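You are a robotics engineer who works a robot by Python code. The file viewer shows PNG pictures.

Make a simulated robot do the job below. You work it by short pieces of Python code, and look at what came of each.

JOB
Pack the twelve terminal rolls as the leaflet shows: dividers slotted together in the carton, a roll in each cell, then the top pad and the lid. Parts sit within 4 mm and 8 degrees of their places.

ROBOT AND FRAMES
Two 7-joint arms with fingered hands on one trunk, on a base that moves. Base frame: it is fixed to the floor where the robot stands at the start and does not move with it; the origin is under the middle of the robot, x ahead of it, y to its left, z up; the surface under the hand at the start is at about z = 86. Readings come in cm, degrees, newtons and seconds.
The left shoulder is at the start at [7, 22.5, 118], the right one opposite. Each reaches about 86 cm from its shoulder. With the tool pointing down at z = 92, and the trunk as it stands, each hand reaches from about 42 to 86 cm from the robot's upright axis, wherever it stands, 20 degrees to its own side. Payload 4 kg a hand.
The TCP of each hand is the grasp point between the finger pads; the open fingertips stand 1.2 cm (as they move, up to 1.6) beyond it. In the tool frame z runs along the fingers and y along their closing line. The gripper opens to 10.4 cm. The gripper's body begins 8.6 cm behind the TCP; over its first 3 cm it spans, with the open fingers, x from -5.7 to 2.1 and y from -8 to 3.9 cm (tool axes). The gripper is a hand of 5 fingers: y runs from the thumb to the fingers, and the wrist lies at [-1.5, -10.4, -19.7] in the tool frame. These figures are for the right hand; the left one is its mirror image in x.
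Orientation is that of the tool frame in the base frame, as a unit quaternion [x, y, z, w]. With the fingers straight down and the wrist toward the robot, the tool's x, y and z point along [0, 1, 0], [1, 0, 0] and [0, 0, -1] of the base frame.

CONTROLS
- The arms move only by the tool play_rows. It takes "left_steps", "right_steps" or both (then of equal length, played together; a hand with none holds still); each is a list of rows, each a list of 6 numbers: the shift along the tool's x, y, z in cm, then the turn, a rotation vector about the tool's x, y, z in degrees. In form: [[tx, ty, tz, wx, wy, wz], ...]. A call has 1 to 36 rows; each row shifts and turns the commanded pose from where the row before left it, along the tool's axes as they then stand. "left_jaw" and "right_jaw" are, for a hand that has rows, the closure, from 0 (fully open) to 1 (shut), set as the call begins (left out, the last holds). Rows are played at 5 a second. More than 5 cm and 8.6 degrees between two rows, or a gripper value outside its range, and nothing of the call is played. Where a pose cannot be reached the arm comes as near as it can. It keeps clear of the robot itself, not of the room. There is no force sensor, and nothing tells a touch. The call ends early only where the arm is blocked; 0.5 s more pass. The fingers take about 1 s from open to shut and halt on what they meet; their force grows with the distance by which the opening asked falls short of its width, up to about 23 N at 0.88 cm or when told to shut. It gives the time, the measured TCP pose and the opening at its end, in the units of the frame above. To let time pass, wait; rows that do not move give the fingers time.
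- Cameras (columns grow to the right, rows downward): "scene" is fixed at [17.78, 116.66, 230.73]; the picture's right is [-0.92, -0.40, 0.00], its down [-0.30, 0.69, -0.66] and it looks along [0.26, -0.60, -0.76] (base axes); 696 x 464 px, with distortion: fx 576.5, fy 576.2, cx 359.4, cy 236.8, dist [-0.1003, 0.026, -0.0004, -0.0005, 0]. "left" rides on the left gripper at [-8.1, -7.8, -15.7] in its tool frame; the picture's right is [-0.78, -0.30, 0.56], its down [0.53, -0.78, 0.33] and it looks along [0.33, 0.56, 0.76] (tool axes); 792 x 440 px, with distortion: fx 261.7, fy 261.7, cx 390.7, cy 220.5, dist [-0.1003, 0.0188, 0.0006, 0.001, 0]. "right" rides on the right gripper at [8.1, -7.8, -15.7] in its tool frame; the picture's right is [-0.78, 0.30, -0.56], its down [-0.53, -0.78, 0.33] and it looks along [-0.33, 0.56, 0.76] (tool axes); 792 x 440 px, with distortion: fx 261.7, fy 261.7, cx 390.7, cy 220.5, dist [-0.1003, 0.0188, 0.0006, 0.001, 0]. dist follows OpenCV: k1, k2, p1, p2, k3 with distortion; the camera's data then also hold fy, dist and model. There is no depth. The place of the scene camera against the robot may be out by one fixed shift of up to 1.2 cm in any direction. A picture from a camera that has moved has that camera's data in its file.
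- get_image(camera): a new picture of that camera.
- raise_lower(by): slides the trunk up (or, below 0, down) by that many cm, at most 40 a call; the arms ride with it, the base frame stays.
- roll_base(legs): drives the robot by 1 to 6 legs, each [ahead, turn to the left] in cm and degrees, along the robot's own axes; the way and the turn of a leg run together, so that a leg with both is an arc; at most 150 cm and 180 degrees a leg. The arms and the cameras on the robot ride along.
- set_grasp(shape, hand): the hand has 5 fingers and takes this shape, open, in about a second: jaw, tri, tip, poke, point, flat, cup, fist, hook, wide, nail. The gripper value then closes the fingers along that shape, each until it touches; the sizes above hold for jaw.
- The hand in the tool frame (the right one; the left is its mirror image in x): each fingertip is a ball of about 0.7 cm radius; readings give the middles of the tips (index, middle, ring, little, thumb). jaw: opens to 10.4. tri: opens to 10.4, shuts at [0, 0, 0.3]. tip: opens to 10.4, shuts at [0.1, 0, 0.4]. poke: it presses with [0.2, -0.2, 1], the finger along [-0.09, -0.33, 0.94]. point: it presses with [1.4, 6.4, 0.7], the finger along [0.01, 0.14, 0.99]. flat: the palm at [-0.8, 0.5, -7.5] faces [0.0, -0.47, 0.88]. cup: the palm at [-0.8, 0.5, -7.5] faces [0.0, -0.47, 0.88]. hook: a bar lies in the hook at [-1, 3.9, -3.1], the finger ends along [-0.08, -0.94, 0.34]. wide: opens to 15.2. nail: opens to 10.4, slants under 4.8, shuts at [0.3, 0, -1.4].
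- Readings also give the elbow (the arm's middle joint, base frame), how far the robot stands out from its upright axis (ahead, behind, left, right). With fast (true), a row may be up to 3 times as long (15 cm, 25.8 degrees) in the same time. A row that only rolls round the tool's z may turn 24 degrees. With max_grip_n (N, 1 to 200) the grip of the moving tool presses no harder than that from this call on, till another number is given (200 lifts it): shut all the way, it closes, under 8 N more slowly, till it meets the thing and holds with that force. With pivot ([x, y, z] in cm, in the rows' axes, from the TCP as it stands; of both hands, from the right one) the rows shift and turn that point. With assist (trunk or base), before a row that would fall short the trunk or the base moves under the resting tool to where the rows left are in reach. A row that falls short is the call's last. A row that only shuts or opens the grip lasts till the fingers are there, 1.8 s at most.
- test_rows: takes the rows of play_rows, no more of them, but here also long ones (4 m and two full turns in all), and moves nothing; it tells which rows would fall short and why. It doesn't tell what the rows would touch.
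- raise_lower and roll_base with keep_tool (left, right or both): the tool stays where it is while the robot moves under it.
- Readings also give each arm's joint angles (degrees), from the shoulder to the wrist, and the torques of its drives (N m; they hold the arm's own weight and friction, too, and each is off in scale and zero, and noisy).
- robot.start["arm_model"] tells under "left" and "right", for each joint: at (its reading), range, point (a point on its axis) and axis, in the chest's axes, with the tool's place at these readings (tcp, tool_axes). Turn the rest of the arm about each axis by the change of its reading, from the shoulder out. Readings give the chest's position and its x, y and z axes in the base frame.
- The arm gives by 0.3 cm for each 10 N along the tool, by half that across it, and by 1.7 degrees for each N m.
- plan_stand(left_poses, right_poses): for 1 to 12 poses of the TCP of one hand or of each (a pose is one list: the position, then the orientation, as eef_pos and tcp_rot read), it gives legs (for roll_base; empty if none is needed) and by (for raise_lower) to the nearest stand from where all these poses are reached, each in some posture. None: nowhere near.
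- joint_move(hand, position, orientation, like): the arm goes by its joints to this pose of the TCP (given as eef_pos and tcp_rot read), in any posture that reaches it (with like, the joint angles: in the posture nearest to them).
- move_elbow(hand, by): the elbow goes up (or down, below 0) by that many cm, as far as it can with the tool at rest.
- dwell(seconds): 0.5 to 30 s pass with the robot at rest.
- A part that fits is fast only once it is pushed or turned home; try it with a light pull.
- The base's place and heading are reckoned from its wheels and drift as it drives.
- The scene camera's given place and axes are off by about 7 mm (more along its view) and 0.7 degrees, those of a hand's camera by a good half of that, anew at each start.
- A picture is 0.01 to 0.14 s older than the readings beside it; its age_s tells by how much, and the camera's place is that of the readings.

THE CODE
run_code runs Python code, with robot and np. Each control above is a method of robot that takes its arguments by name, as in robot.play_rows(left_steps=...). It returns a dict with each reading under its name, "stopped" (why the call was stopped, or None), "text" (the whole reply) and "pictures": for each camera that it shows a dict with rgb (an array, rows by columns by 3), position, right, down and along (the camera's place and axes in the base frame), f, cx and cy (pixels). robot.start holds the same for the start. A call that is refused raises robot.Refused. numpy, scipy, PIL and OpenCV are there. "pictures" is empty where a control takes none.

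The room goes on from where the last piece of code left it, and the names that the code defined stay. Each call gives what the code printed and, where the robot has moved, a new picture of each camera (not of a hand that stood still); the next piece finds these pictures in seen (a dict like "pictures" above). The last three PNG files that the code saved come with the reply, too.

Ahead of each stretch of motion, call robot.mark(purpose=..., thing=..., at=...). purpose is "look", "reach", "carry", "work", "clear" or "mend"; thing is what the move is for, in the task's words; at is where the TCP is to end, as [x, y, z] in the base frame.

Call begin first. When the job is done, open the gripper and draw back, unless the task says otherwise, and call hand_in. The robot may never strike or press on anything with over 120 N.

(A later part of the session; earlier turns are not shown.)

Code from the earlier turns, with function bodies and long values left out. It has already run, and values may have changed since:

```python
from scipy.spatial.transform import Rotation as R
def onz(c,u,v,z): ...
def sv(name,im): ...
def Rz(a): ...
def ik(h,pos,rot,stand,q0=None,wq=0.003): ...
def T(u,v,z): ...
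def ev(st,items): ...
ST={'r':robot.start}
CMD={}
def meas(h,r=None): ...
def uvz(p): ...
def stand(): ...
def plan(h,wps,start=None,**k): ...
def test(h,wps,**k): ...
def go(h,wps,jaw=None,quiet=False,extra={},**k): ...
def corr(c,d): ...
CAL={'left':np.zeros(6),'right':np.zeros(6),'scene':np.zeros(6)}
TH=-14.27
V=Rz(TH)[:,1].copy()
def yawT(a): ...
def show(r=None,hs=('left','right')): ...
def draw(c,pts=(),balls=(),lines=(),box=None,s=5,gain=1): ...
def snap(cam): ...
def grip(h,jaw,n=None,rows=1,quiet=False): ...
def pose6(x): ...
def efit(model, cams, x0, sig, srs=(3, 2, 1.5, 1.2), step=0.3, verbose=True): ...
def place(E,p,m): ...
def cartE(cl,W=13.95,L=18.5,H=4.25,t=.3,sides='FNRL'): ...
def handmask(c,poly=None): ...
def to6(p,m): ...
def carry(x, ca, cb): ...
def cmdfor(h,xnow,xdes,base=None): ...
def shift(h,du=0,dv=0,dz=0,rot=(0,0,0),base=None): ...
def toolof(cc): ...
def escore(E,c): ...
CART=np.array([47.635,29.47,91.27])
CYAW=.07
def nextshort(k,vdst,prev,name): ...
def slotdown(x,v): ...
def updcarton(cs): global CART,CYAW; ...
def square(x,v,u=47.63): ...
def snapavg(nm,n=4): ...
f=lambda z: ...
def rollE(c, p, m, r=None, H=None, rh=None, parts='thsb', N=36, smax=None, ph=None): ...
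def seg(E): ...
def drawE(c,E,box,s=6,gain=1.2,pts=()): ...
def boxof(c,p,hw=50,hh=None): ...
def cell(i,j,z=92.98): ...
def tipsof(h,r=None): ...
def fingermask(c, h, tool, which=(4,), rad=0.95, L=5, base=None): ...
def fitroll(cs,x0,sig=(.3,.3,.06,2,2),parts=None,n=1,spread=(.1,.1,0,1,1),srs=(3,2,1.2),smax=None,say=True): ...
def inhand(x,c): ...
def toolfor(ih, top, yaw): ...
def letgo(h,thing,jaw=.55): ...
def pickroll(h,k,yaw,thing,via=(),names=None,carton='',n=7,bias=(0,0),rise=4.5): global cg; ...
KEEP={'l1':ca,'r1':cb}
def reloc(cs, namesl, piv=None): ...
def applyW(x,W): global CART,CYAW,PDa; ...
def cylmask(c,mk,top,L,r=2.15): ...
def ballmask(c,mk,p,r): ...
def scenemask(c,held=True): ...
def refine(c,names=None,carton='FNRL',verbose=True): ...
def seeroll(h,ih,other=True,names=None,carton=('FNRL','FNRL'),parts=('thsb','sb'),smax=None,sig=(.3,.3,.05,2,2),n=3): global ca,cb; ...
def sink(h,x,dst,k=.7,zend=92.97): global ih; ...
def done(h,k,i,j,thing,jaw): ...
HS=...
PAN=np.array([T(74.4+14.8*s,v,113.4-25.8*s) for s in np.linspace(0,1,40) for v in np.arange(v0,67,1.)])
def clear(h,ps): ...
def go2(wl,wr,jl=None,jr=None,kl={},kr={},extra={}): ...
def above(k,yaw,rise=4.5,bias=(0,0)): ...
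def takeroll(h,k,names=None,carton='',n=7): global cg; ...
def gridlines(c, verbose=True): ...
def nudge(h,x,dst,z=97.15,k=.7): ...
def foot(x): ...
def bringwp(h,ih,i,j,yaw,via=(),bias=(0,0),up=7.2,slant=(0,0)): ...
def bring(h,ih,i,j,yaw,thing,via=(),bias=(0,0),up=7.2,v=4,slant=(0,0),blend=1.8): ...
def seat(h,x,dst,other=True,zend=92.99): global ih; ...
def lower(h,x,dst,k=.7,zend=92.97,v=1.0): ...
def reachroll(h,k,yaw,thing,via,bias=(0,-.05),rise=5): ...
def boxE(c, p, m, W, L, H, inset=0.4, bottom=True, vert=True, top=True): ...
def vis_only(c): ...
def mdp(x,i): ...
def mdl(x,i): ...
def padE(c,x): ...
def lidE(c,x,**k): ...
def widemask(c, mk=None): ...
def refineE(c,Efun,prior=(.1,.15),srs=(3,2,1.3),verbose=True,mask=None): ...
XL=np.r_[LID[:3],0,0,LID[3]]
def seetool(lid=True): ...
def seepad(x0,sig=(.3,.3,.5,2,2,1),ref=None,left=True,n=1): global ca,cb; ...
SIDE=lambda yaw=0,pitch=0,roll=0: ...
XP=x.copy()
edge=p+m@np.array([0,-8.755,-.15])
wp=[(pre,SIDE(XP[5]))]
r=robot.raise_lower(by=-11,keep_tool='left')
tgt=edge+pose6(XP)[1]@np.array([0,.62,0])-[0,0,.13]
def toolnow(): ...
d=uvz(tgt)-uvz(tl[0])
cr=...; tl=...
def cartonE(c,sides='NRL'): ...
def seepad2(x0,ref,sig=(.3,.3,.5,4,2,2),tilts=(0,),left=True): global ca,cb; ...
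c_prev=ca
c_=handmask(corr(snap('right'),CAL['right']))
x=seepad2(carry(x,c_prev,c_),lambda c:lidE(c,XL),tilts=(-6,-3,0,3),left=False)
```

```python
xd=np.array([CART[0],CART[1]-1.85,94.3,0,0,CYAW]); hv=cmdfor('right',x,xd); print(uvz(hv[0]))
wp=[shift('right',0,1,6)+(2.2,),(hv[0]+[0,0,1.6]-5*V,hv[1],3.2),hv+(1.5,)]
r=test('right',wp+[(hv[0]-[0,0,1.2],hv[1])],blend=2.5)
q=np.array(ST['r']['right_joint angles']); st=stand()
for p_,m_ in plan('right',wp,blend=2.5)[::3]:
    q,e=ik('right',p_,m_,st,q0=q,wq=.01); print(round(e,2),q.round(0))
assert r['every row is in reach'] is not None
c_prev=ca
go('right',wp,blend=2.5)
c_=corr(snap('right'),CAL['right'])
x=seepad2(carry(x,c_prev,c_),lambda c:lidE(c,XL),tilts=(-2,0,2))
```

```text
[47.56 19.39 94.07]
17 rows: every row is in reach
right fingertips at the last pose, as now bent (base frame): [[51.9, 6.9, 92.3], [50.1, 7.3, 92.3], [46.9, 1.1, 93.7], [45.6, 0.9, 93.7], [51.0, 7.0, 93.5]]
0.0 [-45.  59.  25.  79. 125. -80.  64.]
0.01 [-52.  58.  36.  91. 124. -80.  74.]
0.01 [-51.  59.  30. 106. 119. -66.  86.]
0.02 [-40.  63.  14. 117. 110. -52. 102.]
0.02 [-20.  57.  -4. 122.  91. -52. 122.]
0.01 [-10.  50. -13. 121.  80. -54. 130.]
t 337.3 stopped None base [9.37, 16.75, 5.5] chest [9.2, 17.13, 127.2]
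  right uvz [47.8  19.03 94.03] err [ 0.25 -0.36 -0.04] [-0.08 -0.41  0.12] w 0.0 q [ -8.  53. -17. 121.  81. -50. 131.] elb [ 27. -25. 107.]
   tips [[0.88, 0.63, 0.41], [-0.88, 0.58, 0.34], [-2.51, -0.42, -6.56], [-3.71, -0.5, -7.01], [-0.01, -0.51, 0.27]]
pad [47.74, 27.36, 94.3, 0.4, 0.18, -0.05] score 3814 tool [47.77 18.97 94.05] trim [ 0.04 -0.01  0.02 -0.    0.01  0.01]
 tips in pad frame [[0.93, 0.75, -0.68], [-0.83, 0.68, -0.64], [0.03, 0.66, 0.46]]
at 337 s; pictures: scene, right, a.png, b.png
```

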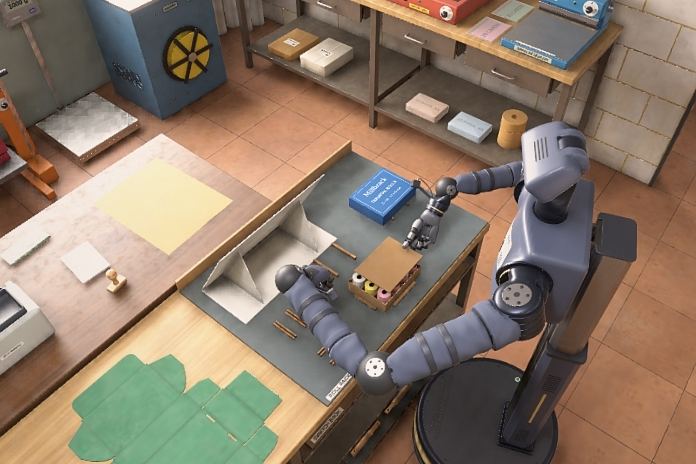

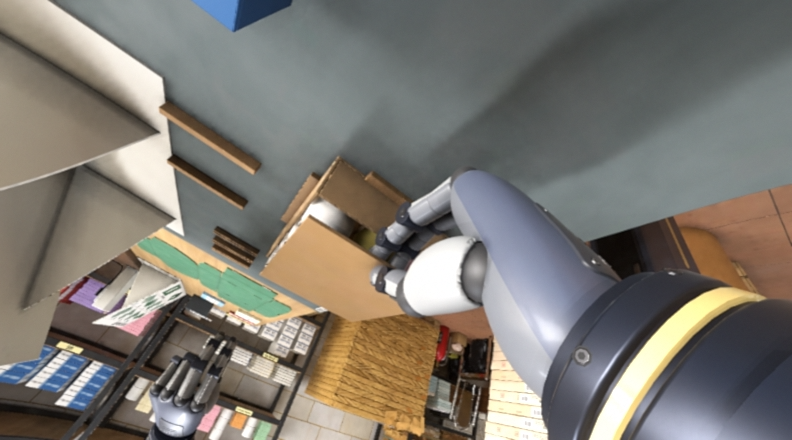

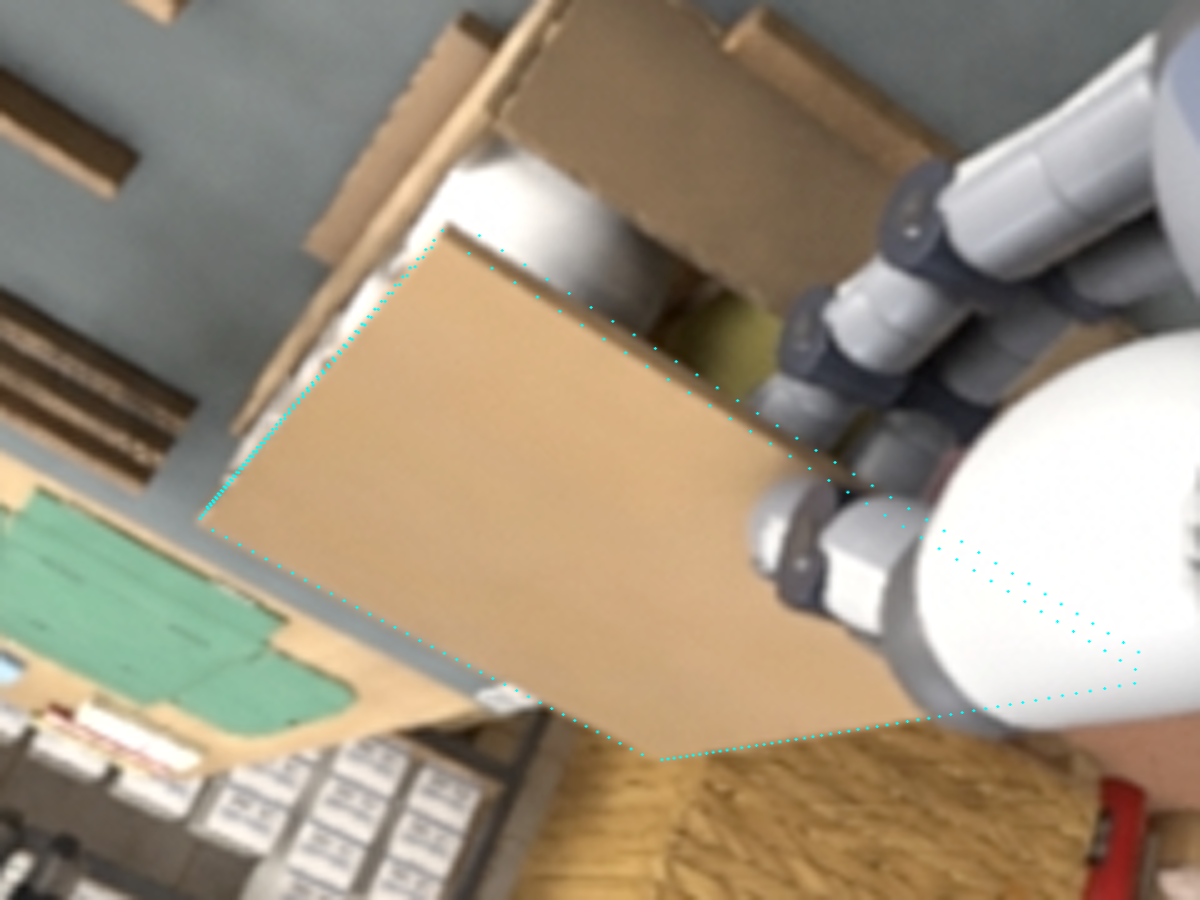

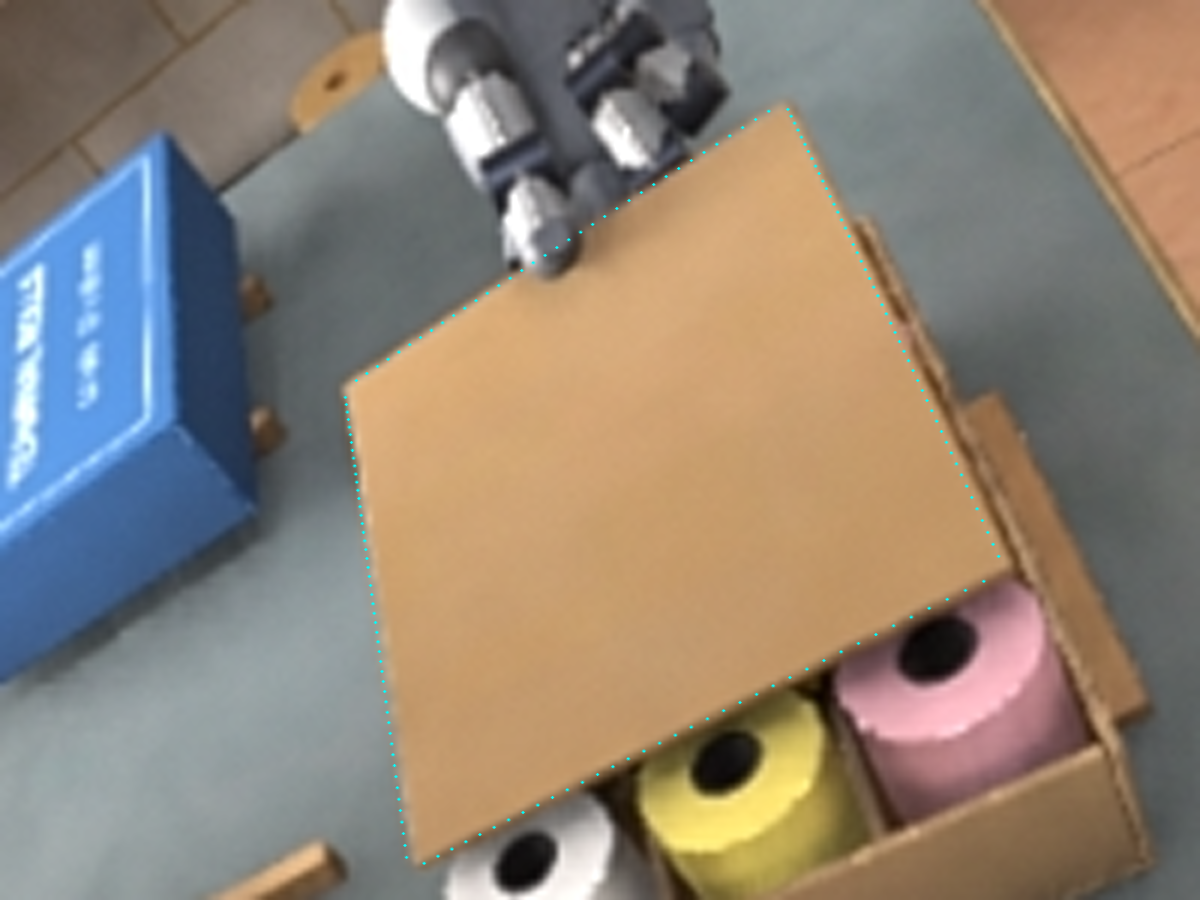

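```python
xd=np.array([CART[0],27.48,93.17,0,0,CYAW+.05])
go('right',[cmdfor('right',x,xd)],v=.4)
x=seepad2(xd,lambda c:cartonE(c,'R'),tilts=(0,))
```

```text
t 338.4 stopped None base [9.37, 16.75, 5.5] chest [9.18, 17.13, 127.2]
  right uvz [47.5  19.23 93.  ] err [ 0.08 -0.28 -0.  ] [-0.08 -0.27 -0.07] w 0.0 q [ -8.  52. -18. 120.  80. -50. 130.] elb [ 27. -24. 107.]
   tips [[0.88, 0.63, 0.41], [-0.97, 0.58, 0.29], [-2.51, -0.42, -6.56], [-3.71, -0.5, -7.01], [0.0, -0.74, 0.29]]
pad [47.56, 27.55, 93.51, 1.4, 0.64, 0.25] score 3820 tool [47.6  19.18 93.09] trim [-0.01  0.02  0.   -0.   -0.   -0.01]
 tips in pad frame [[0.9, 0.74, -0.7], [-0.95, 0.63, -0.67], [-0.01, 0.72, 0.66]]
at 338 s; pictures: scene, right, a.png, b.png
```

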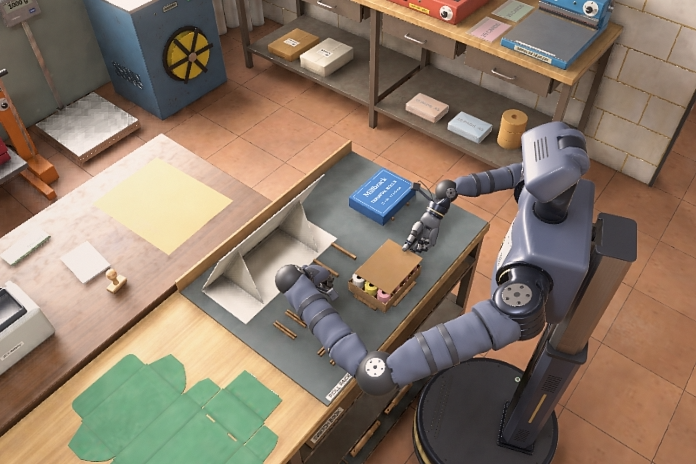

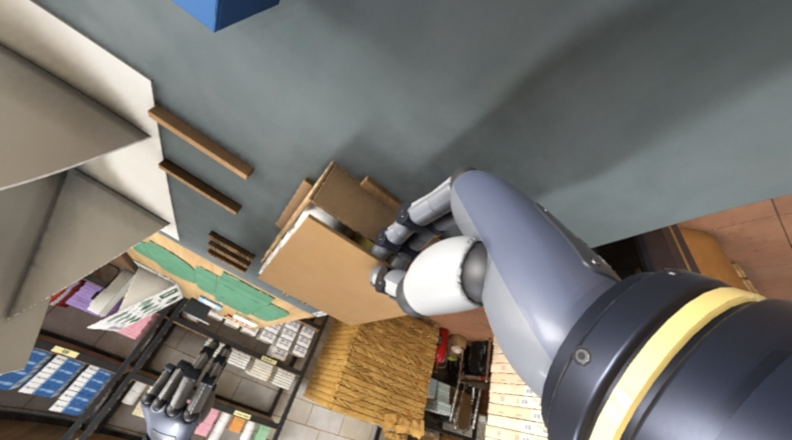

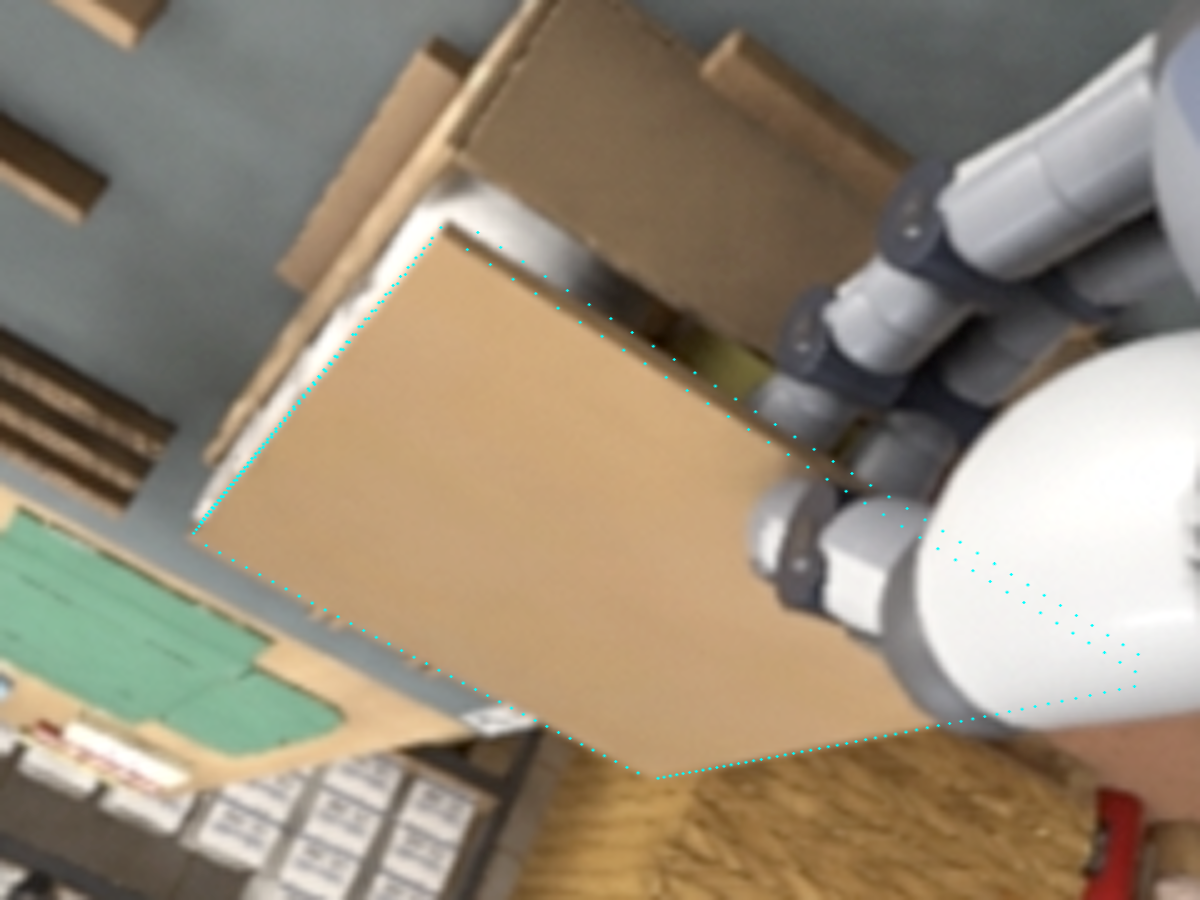

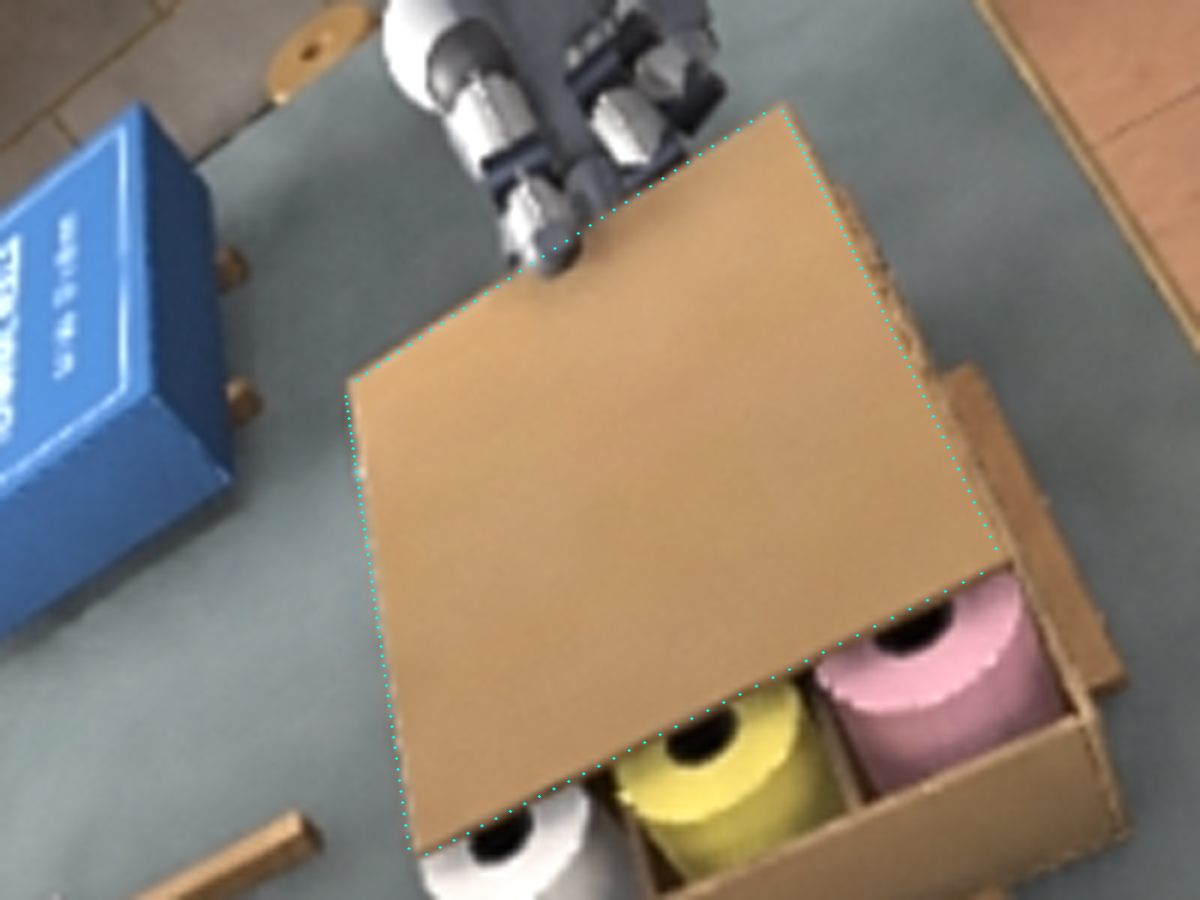

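```python
robot.mark(purpose='clear',thing='top pad',at=shift('right',0,-1.8,1.15)[0].tolist())
grip('right',.91,rows=1,quiet=True); print(tipsof('right'))
go('right',[shift('right',0,-1.9,0)+(.9,),shift('right',0,-1.9,1.25)+(.9,)],blend=.3)
x=seepad2([47.56,27.55,93.2,0,0,.25],lambda c:cartonE(c,'R'),tilts=(0,)); tl=toolof(ca); print([uvz(tl[0]+tl[1]@t) for t in tipsof('right')])
```

```text
[[ 0.87  1.21  0.45]
 [-0.85  1.11  0.35]
 [-2.52 -0.75 -5.79]
 [-3.78 -0.8  -6.32]
 [ 0.02 -1.15  0.36]]
t 341.4 stopped None base [9.37, 16.75, 5.5] chest [9.18, 17.12, 127.19]
  right uvz [47.51 17.28 94.25] err [ 0.09 -0.33 -0.  ] [-0.1  -0.11 -0.07] w 0.82 q [-11.  56. -15. 122.  84. -49. 128.] elb [ 26. -26. 108.]
   tips [[0.87, 1.21, 0.45], [-0.85, 1.11, 0.35], [-2.45, -0.63, -5.68], [-3.62, -0.85, -6.15], [0.02, -1.15, 0.36]]
pad [47.59, 27.62, 93.31, -0.24, 0.75, 0.15] score 3932 tool [47.64 17.3  94.24] trim [-0.    0.   -0.   -0.01 -0.    0.01]
 tips in pad frame [[0.91, -1.18, -0.17], [-0.82, -1.27, -0.1], [0.01, -1.17, 2.17]]
[array([48.52, 17.69, 93.01]), array([46.8 , 17.59, 93.11]), array([45.2 , 11.65, 95.11]), array([44.03, 11.18, 95.35]), array([47.65, 17.71, 95.37])]
at 341 s; pictures: scene, right, a.png, b.png
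```

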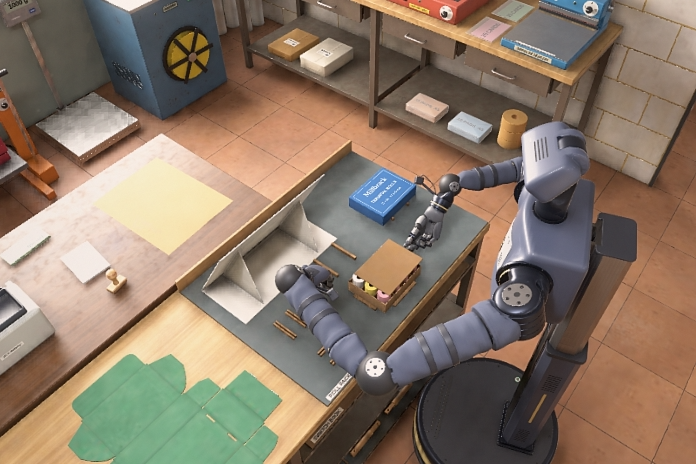

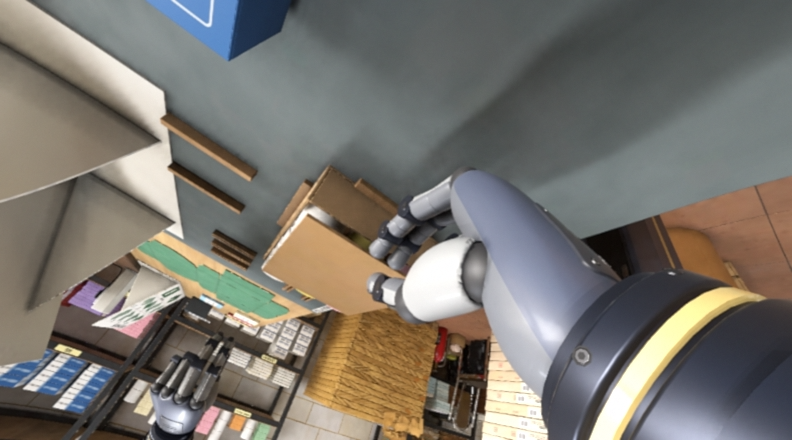

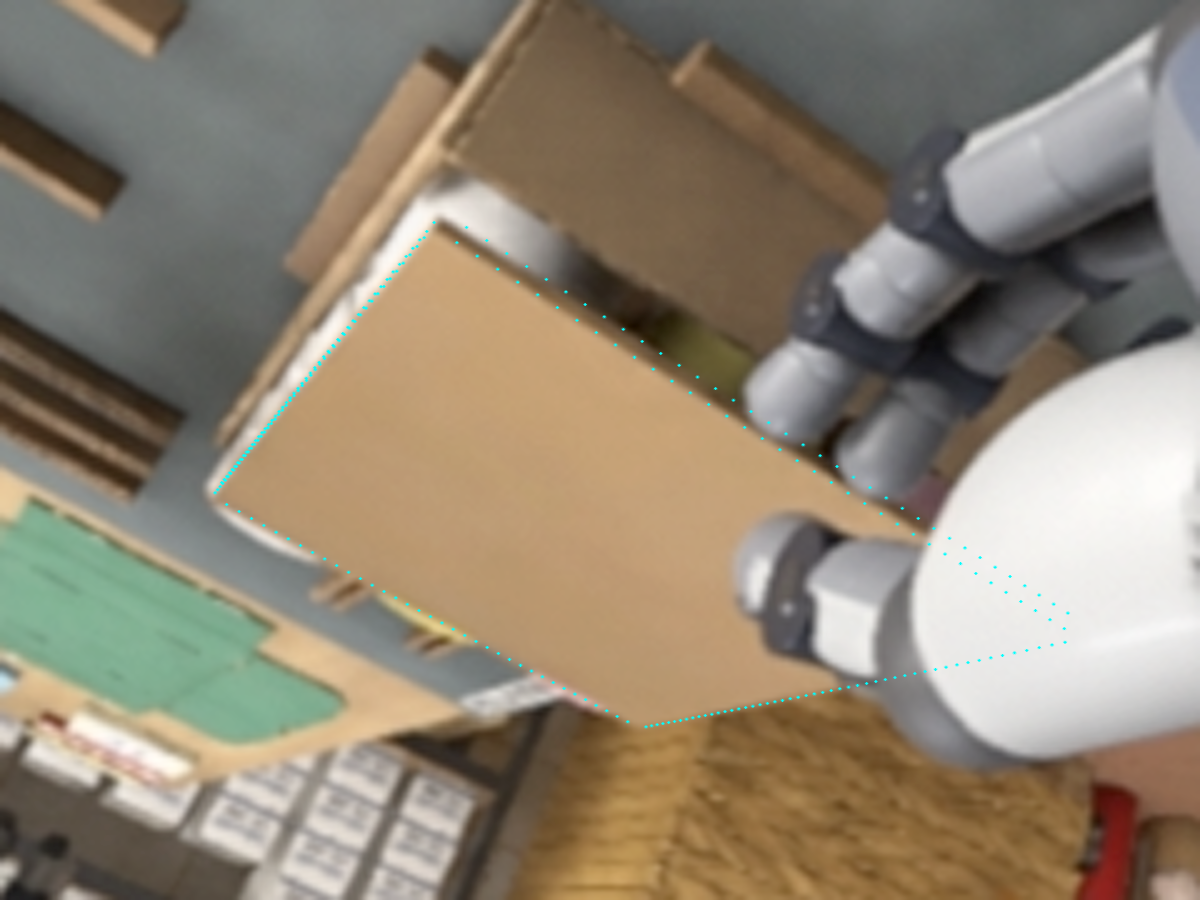

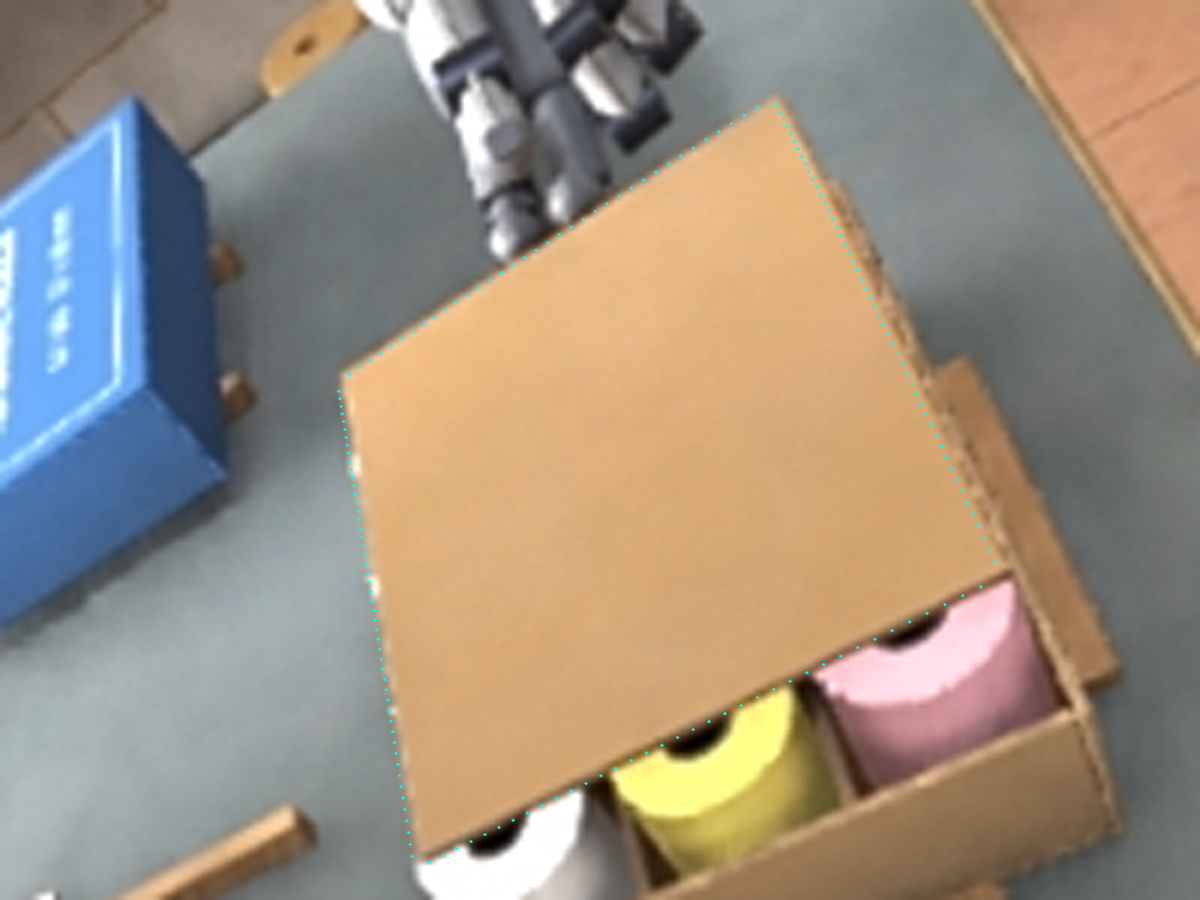

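```python
def padflat(x0,right=True):
    global ca,cb
    cb=refine(snap('left'),carton='NL',verbose=False); cb['mask']=handmask(dict(cb))['mask']; cs=[cb]
    E=lambda c,x:padE(c,[x[0],x[1],93.2,0,0,x[2]])
    x=efit(lambda x,i:E(cs[i],x),cs,x0,[.3,.5,2],srs=(4,2.5,1.5,1.1),step=.3,verbose=False); print('pad',x,'off',x[:2]-CART[:2],'trim',cb['trim'])
    sv('b.png',draw(cb,lines=seg(E(cb,x)),box=boxof(cb,T(*CART),85,75),s=7)); return x
xf=padflat([47.59,27.55,.15])
gap=xf[1]-8.755-(17.66+.66); print('gap',gap)
robot.mark(purpose='work',thing='top pad',at=shift('right',0,gap+CART[1]-xf[1],0)[0].tolist())
go('right',[shift('right',-.2,gap-.1,.05,rot=(0,0,-1.5))+(.4,),shift('right',-.2,gap+CART[1]-xf[1]-.2,.05,rot=(0,0,-1.5))+(.45,)],blend=0)
xf=padflat([47.59,29.0,.15])
```

```text
pad [47.47 27.36  0.07] off [-0.1  -1.87] trim [ 0.01 -0.07 -0.02  0.1   0.03 -0.03]
gap 0.2846670138066827
t 343.1 stopped None base [9.37, 16.75, 5.5] chest [9.18, 17.12, 127.2]
  right uvz [47.24 19.17 94.3 ] err [ 0.03 -0.4  -0.  ] [ 0.06 -0.13 -0.04] w 0.82 q [ -9.  53. -17. 123.  78. -50. 134.] elb [ 27. -25. 107.]
   tips [[0.87, 1.21, 0.45], [-0.85, 1.11, 0.35], [-2.45, -0.63, -5.68], [-3.62, -0.85, -6.15], [0.02, -1.15, 0.36]]
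pad [47.49 28.86 -0.17] off [-0.08 -0.37] trim [ 0.   -0.07 -0.02  0.11  0.03 -0.03]
at 343 s; pictures: scene, right, b.png
```

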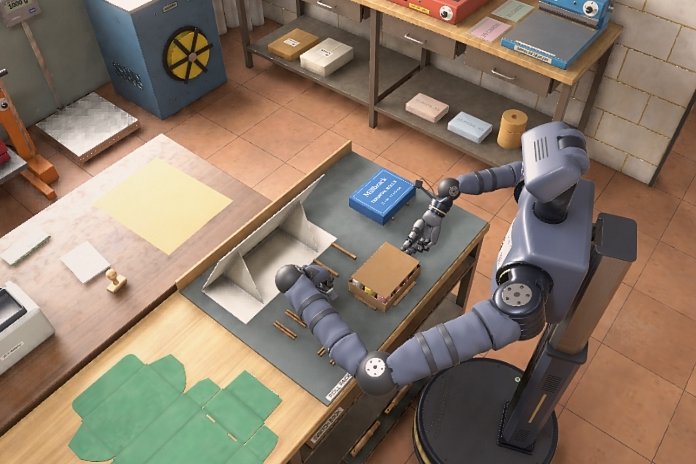

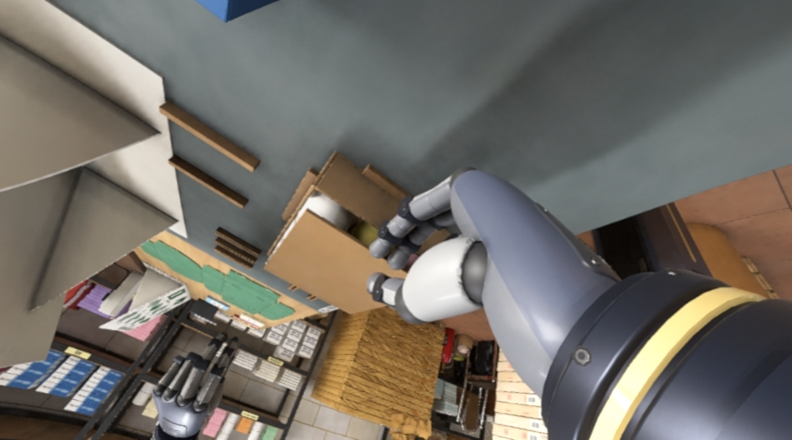

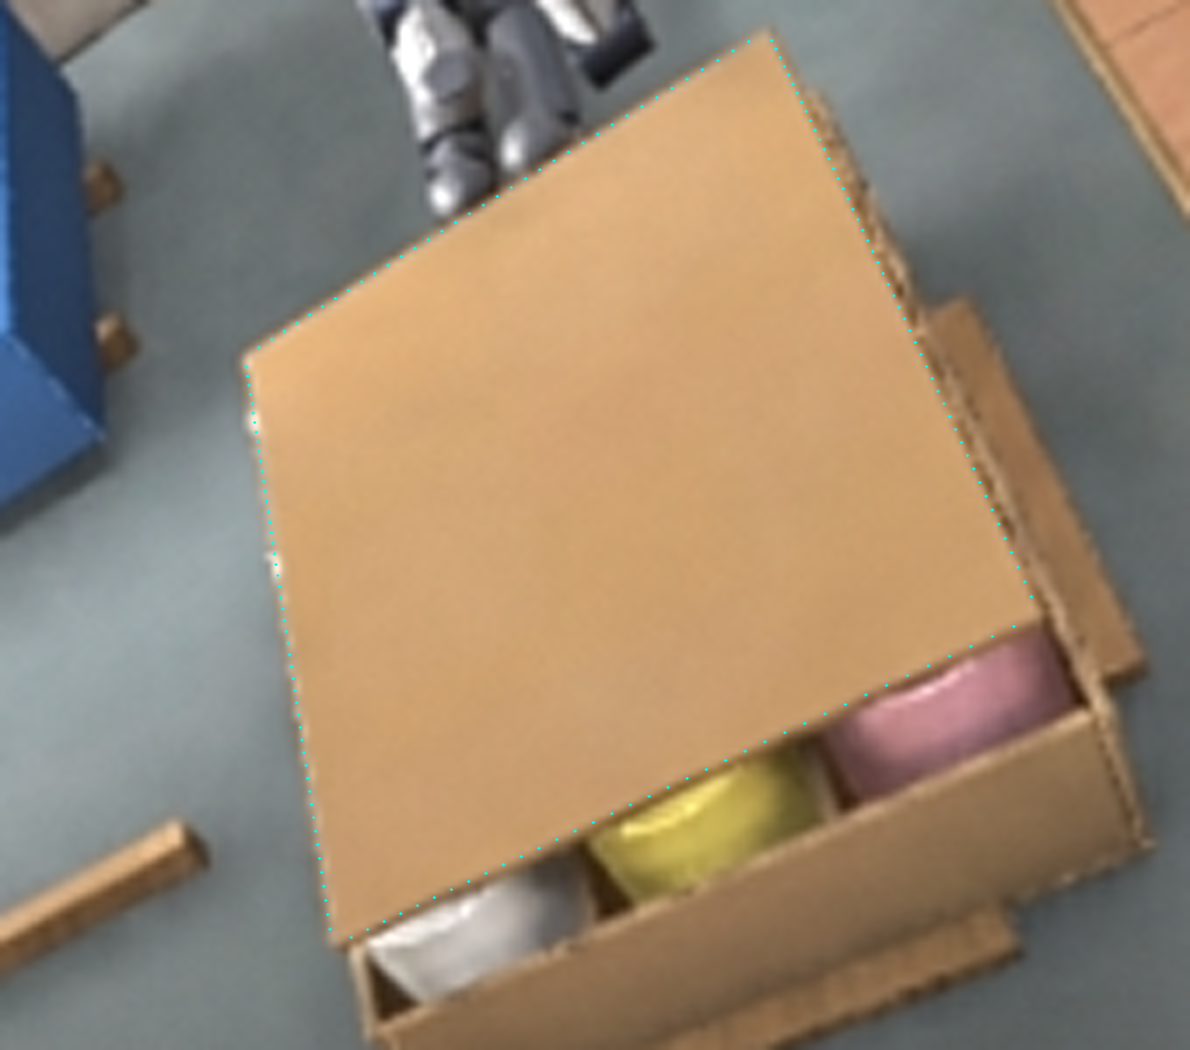

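```python
go('right',[shift('right',.03,.33,.03)],v=.18,quiet=True)
xf=padflat([47.5,29.2,-.15])
sv('a.png',draw(snap('right'),box=(240,140,420,330),s=7,gain=1.2))
```

```text
pad [47.49 29.16  0.1 ] off [-0.07 -0.06] trim [ 0.01 -0.09 -0.02  0.1   0.02 -0.05]
at 344 s; pictures: scene, right, b.png, a.png
```

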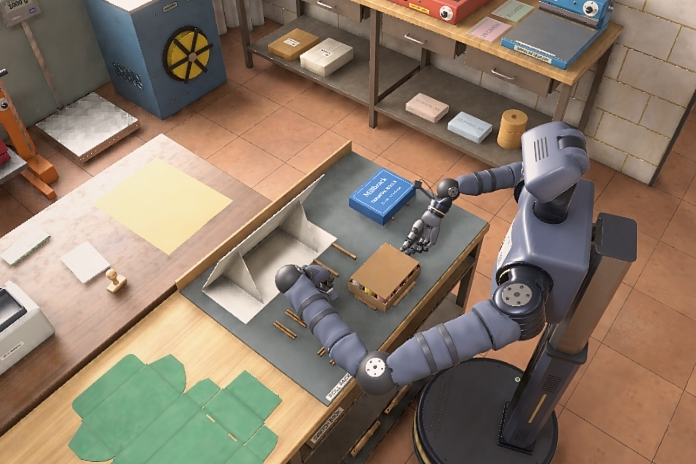

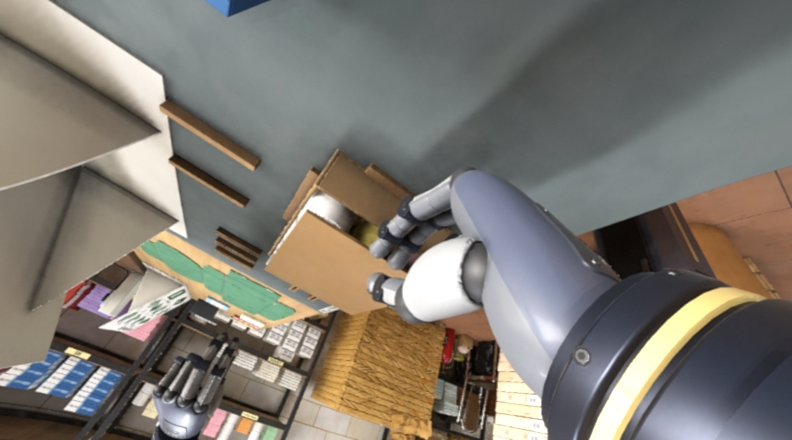

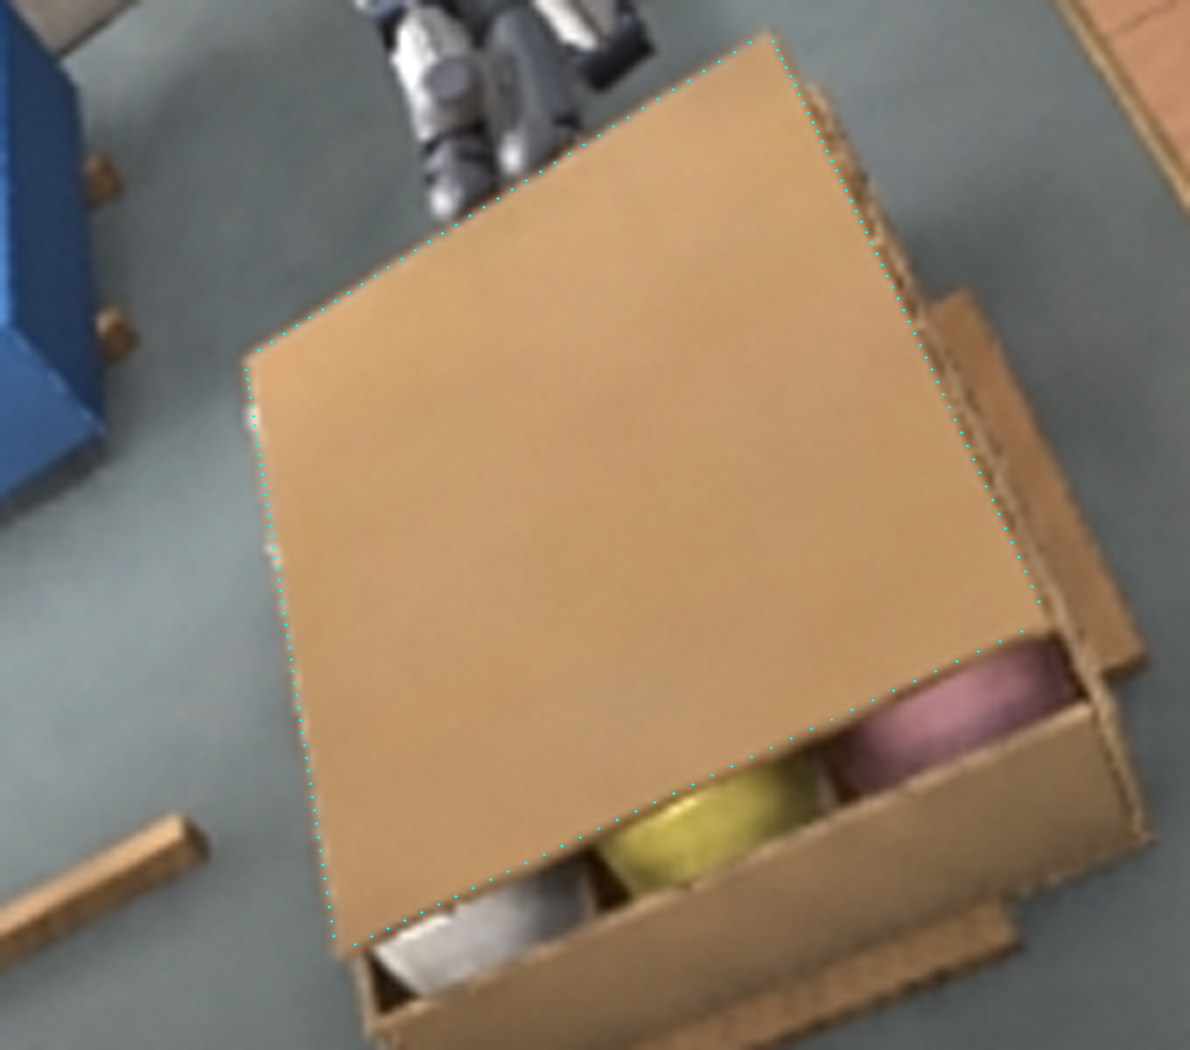

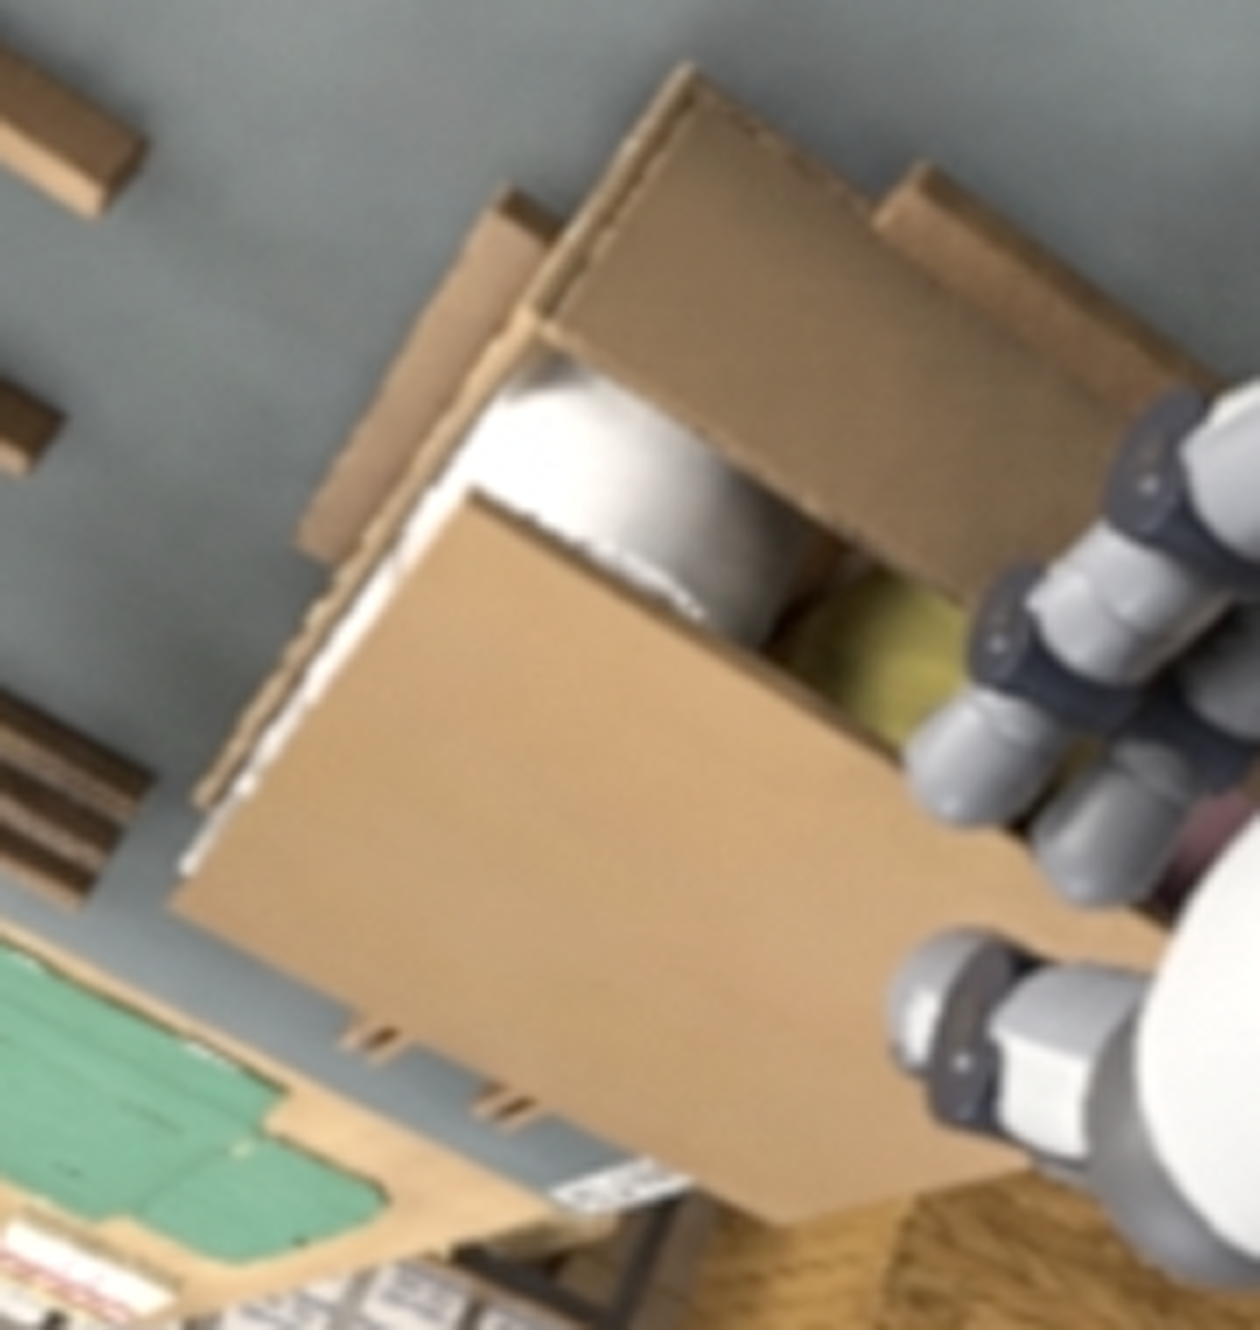

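```python
KEEP['l9']=cb
c=KEEP['r1']; print('gusset toe',uvz(onz(c,130+585/4,640/4,87.3)),'heel',uvz(onz(c,130+860/4,580/4,87.3)))
a=uvz(onz(c,130+857/4,338/4,87.3)); o=uvz(c['position']); vg=uvz(onz(c,130+585/4,640/4,87.3))[1]; top=o+(a-o)*(vg-o[1])/(a[1]-o[1]); print('gusset top',top)
toe=uvz(onz(c,130+585/4,640/4,87.3))
PAN=np.vstack([PAN]+[[T(*(toe+(top-toe)*s)) for s in np.linspace(0,1,25)]])
def LEAN(h,phi=50,yaw=None):
    s=1 if h=='right' else -1
    return Rz(TH+(-s*4.3 if yaw is None else yaw))@R.from_rotvec([np.radians(s*phi),0,0]).as_matrix()@Rz(-TH)@yawT(0)
for h,s in (('right',1),('left',-1)):
    m=LEAN(h); print(h,[uvz(m@np.array(t)).round(2).tolist() for t in ([s*.87,4.5,.42],[-s*.87,4.5,.42],[0,-4.5,.28])])
st=stand()
ev(st,[(n_,h,T(u,v-s*10.6,z),LEAN(h)) for h,s in (('right',1),('left',-1)) for n_,u,v,z in (('pick',68.44,2.23,91),('up',68.44,2.23,97),('mid',58,16,97),('hover',47.57,29.23,97),('put',47.57,29.23,91.7))])
HS0=HS; HS=[((.87,4.5,.4),.7),((-.87,4.5,.4),.7),((.5,5.3,-1.8),1.),((.4,5.6,-4),1.1),((.9,3.4,-8),1.6),((-4.3,3,-7),1.6),((-1.5,0,-9),4),((0,-4.5,.3),.7),((0,-5,-3),1.2),((0,-5,-7),2.3),((-1.5,-5,-14),4.6),((-1.5,-10.4,-19.7),5),((8.1,-7.8,-15.7),3),((4,-7,-15),1.5)]
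preL=(T(68.44,2.23+12.3,91),LEAN('left')); preR=(T(68.44,2.23-12.3,91),LEAN('right'))
wl=[(T(57,30,103),LEAN('left',35,-15)),(T(66,16,98),LEAN('left')),preL+(2.2,)]
wr=[shift('right',0,-5,1.5)+(2.5,),(T(58,-4,102),R.from_matrix([CMD['right'][1],LEAN('right')]).mean([.35,.65]).as_matrix()),(T(68,-11,98),LEAN('right')),preR+(2.2,)]
print(clear('left',plan('left',wl,n=60)),clear('right',plan('right',wr,n=60)),clear('left',[(preL[0]+[0,0,z]-1.7*V,preL[1]) for z in range(8)]))
test('left',wl); test('right',wr)
for h,w in (('left',wl),('right',wr)):
    q=np.array(ST['r'][h+'_joint angles'])
    for p_,m_ in plan(h,w)[::3]+[w[-1][:2]]:
        q,e=ik(h,p_,m_,st,q0=q,wq=.01); print(h,round(e,2),q.round(0),uvz(p_).round(0))
```

```text
gusset toe [71.47 33.49 87.3 ] heel [88.52 33.32 87.3 ]
gusset top [ 77.84  33.49 107.17]
right [[4.55, 0.54, 0.4], [4.47, -0.57, -0.94], [-4.47, 0.55, -0.18]]
left [[4.55, -0.54, 0.4], [4.47, 0.57, -0.94], [-4.47, -0.55, -0.18]]
  pick           r e=0.00 [ -5.  39.  24.  82.  86. -55.   4.] elbow uvz [ 26. -20. 102.]
  up             r e=0.00 [ -3.  39.  30.  89.  79. -64.  12.] elbow uvz [ 27. -20. 102.]
  mid            r e=0.03 [ 34.  91. -74. 122. -28. -15. 167.] elbow uvz [ 31. -31. 126.]
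  hover          r e=0.00 [-24.  20.  -2. 140.  22. -54.  59.] elbow uvz [ 12. -14.  98.]
  put            r e=0.00 [-27.  17.  -3. 132.  23. -44.  53.] elbow uvz [ 10. -13.  98.]
  pick           l e=0.00 [ 46. -14. -54.  47.  53. -30.  36.] elbow uvz [ 29.  42. 106.]
  up             l e=0.00 [ 49. -11. -55.  57.  47. -38.  47.] elbow uvz [ 30.  43. 107.]
  mid            l e=0.00 [ 37.  17. -51.  94.  50. -46.  51.] elbow uvz [ 20.  57. 102.]
  hover          l e=0.00 [ 27.  45. -45. 111.  70. -40.  40.] elbow uvz [  8.  68. 106.]
  put            l e=0.00 [ 24.  43. -47. 105.  72. -35.  32.] elbow uvz [  7.  66. 105.]
(8.4, 46, 60, (0.9, 3.4, -8)) (26.5, 0, 60, (0.87, 4.5, 0.4)) (7.6, 7, 8, (-1.5, 0, -9))
19 rows: every row is in reach
left fingertips at the last pose, as now bent (base frame): [[73.0, -3.9, 91.2], [73.2, -2.8, 89.8], [70.4, 3.3, 92.4], [70.6, 4.6, 92.0], [67.0, -2.2, 90.6]]
19 rows: every row is in reach
right fingertips at the last pose, as now bent (base frame): [[65.3, -26.5, 91.6], [64.9, -27.6, 90.2], [61.3, -32.3, 92.8], [60.9, -33.4, 92.4], [62.8, -26.4, 90.9]]
left 0.0 [ 74.  40. -73.  79. 110. -74. -60.] [ 52.  52. 102.]
left 0.01 [ 73.  37. -75.  83. 108. -63. -34.] [ 54.  45. 102.]
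left 0.02 [ 72.  33. -78.  87. 102. -52.  -5.] [ 55.  38. 103.]
left 0.03 [ 72.  27. -80.  90.  86. -44.  32.] [ 57.  30. 103.]
left 0.02 [ 64.  13. -78.  81.  66. -36.  55.] [ 62.  22. 100.]
left 0.01 [ 58.  -0. -76.  64.  55. -28.  64.] [67. 16. 96.]
left 0.04 [ 56.  -7. -77.  49.  67. -21.  47.] [68. 15. 91.]
left 0.0 [ 56.  -7. -77.  48.  68. -21.  47.] [68. 15. 91.]
right 0.0 [-10.  54. -16. 124.  80. -50. 134.] [47. 19. 95.]
right 0.02 [-24.  61.   3. 124.  88. -51. 119.] [49. 12. 97.]
right 0.01 [-33.  60.  21. 122.  88. -55.  97.] [53.  5. 99.]
right 0.01 [-36.  57.  33. 117.  89. -57.  72.] [ 56.  -1. 101.]
right 0.02 [-28.  56.  32. 104.  92. -53.  40.] [ 62.  -7. 100.]
right 0.02 [-13.  51.  24.  87.  95. -51.   9.] [ 68. -11.  97.]
right 0.01 [ -8.  46.  20.  79.  95. -50.   1.] [ 68. -10.  91.]
right 0.0 [ -8.  46.  20.  79.  95. -50.   1.] [ 68. -10.  91.]
at 344 s; pictures: scene
```

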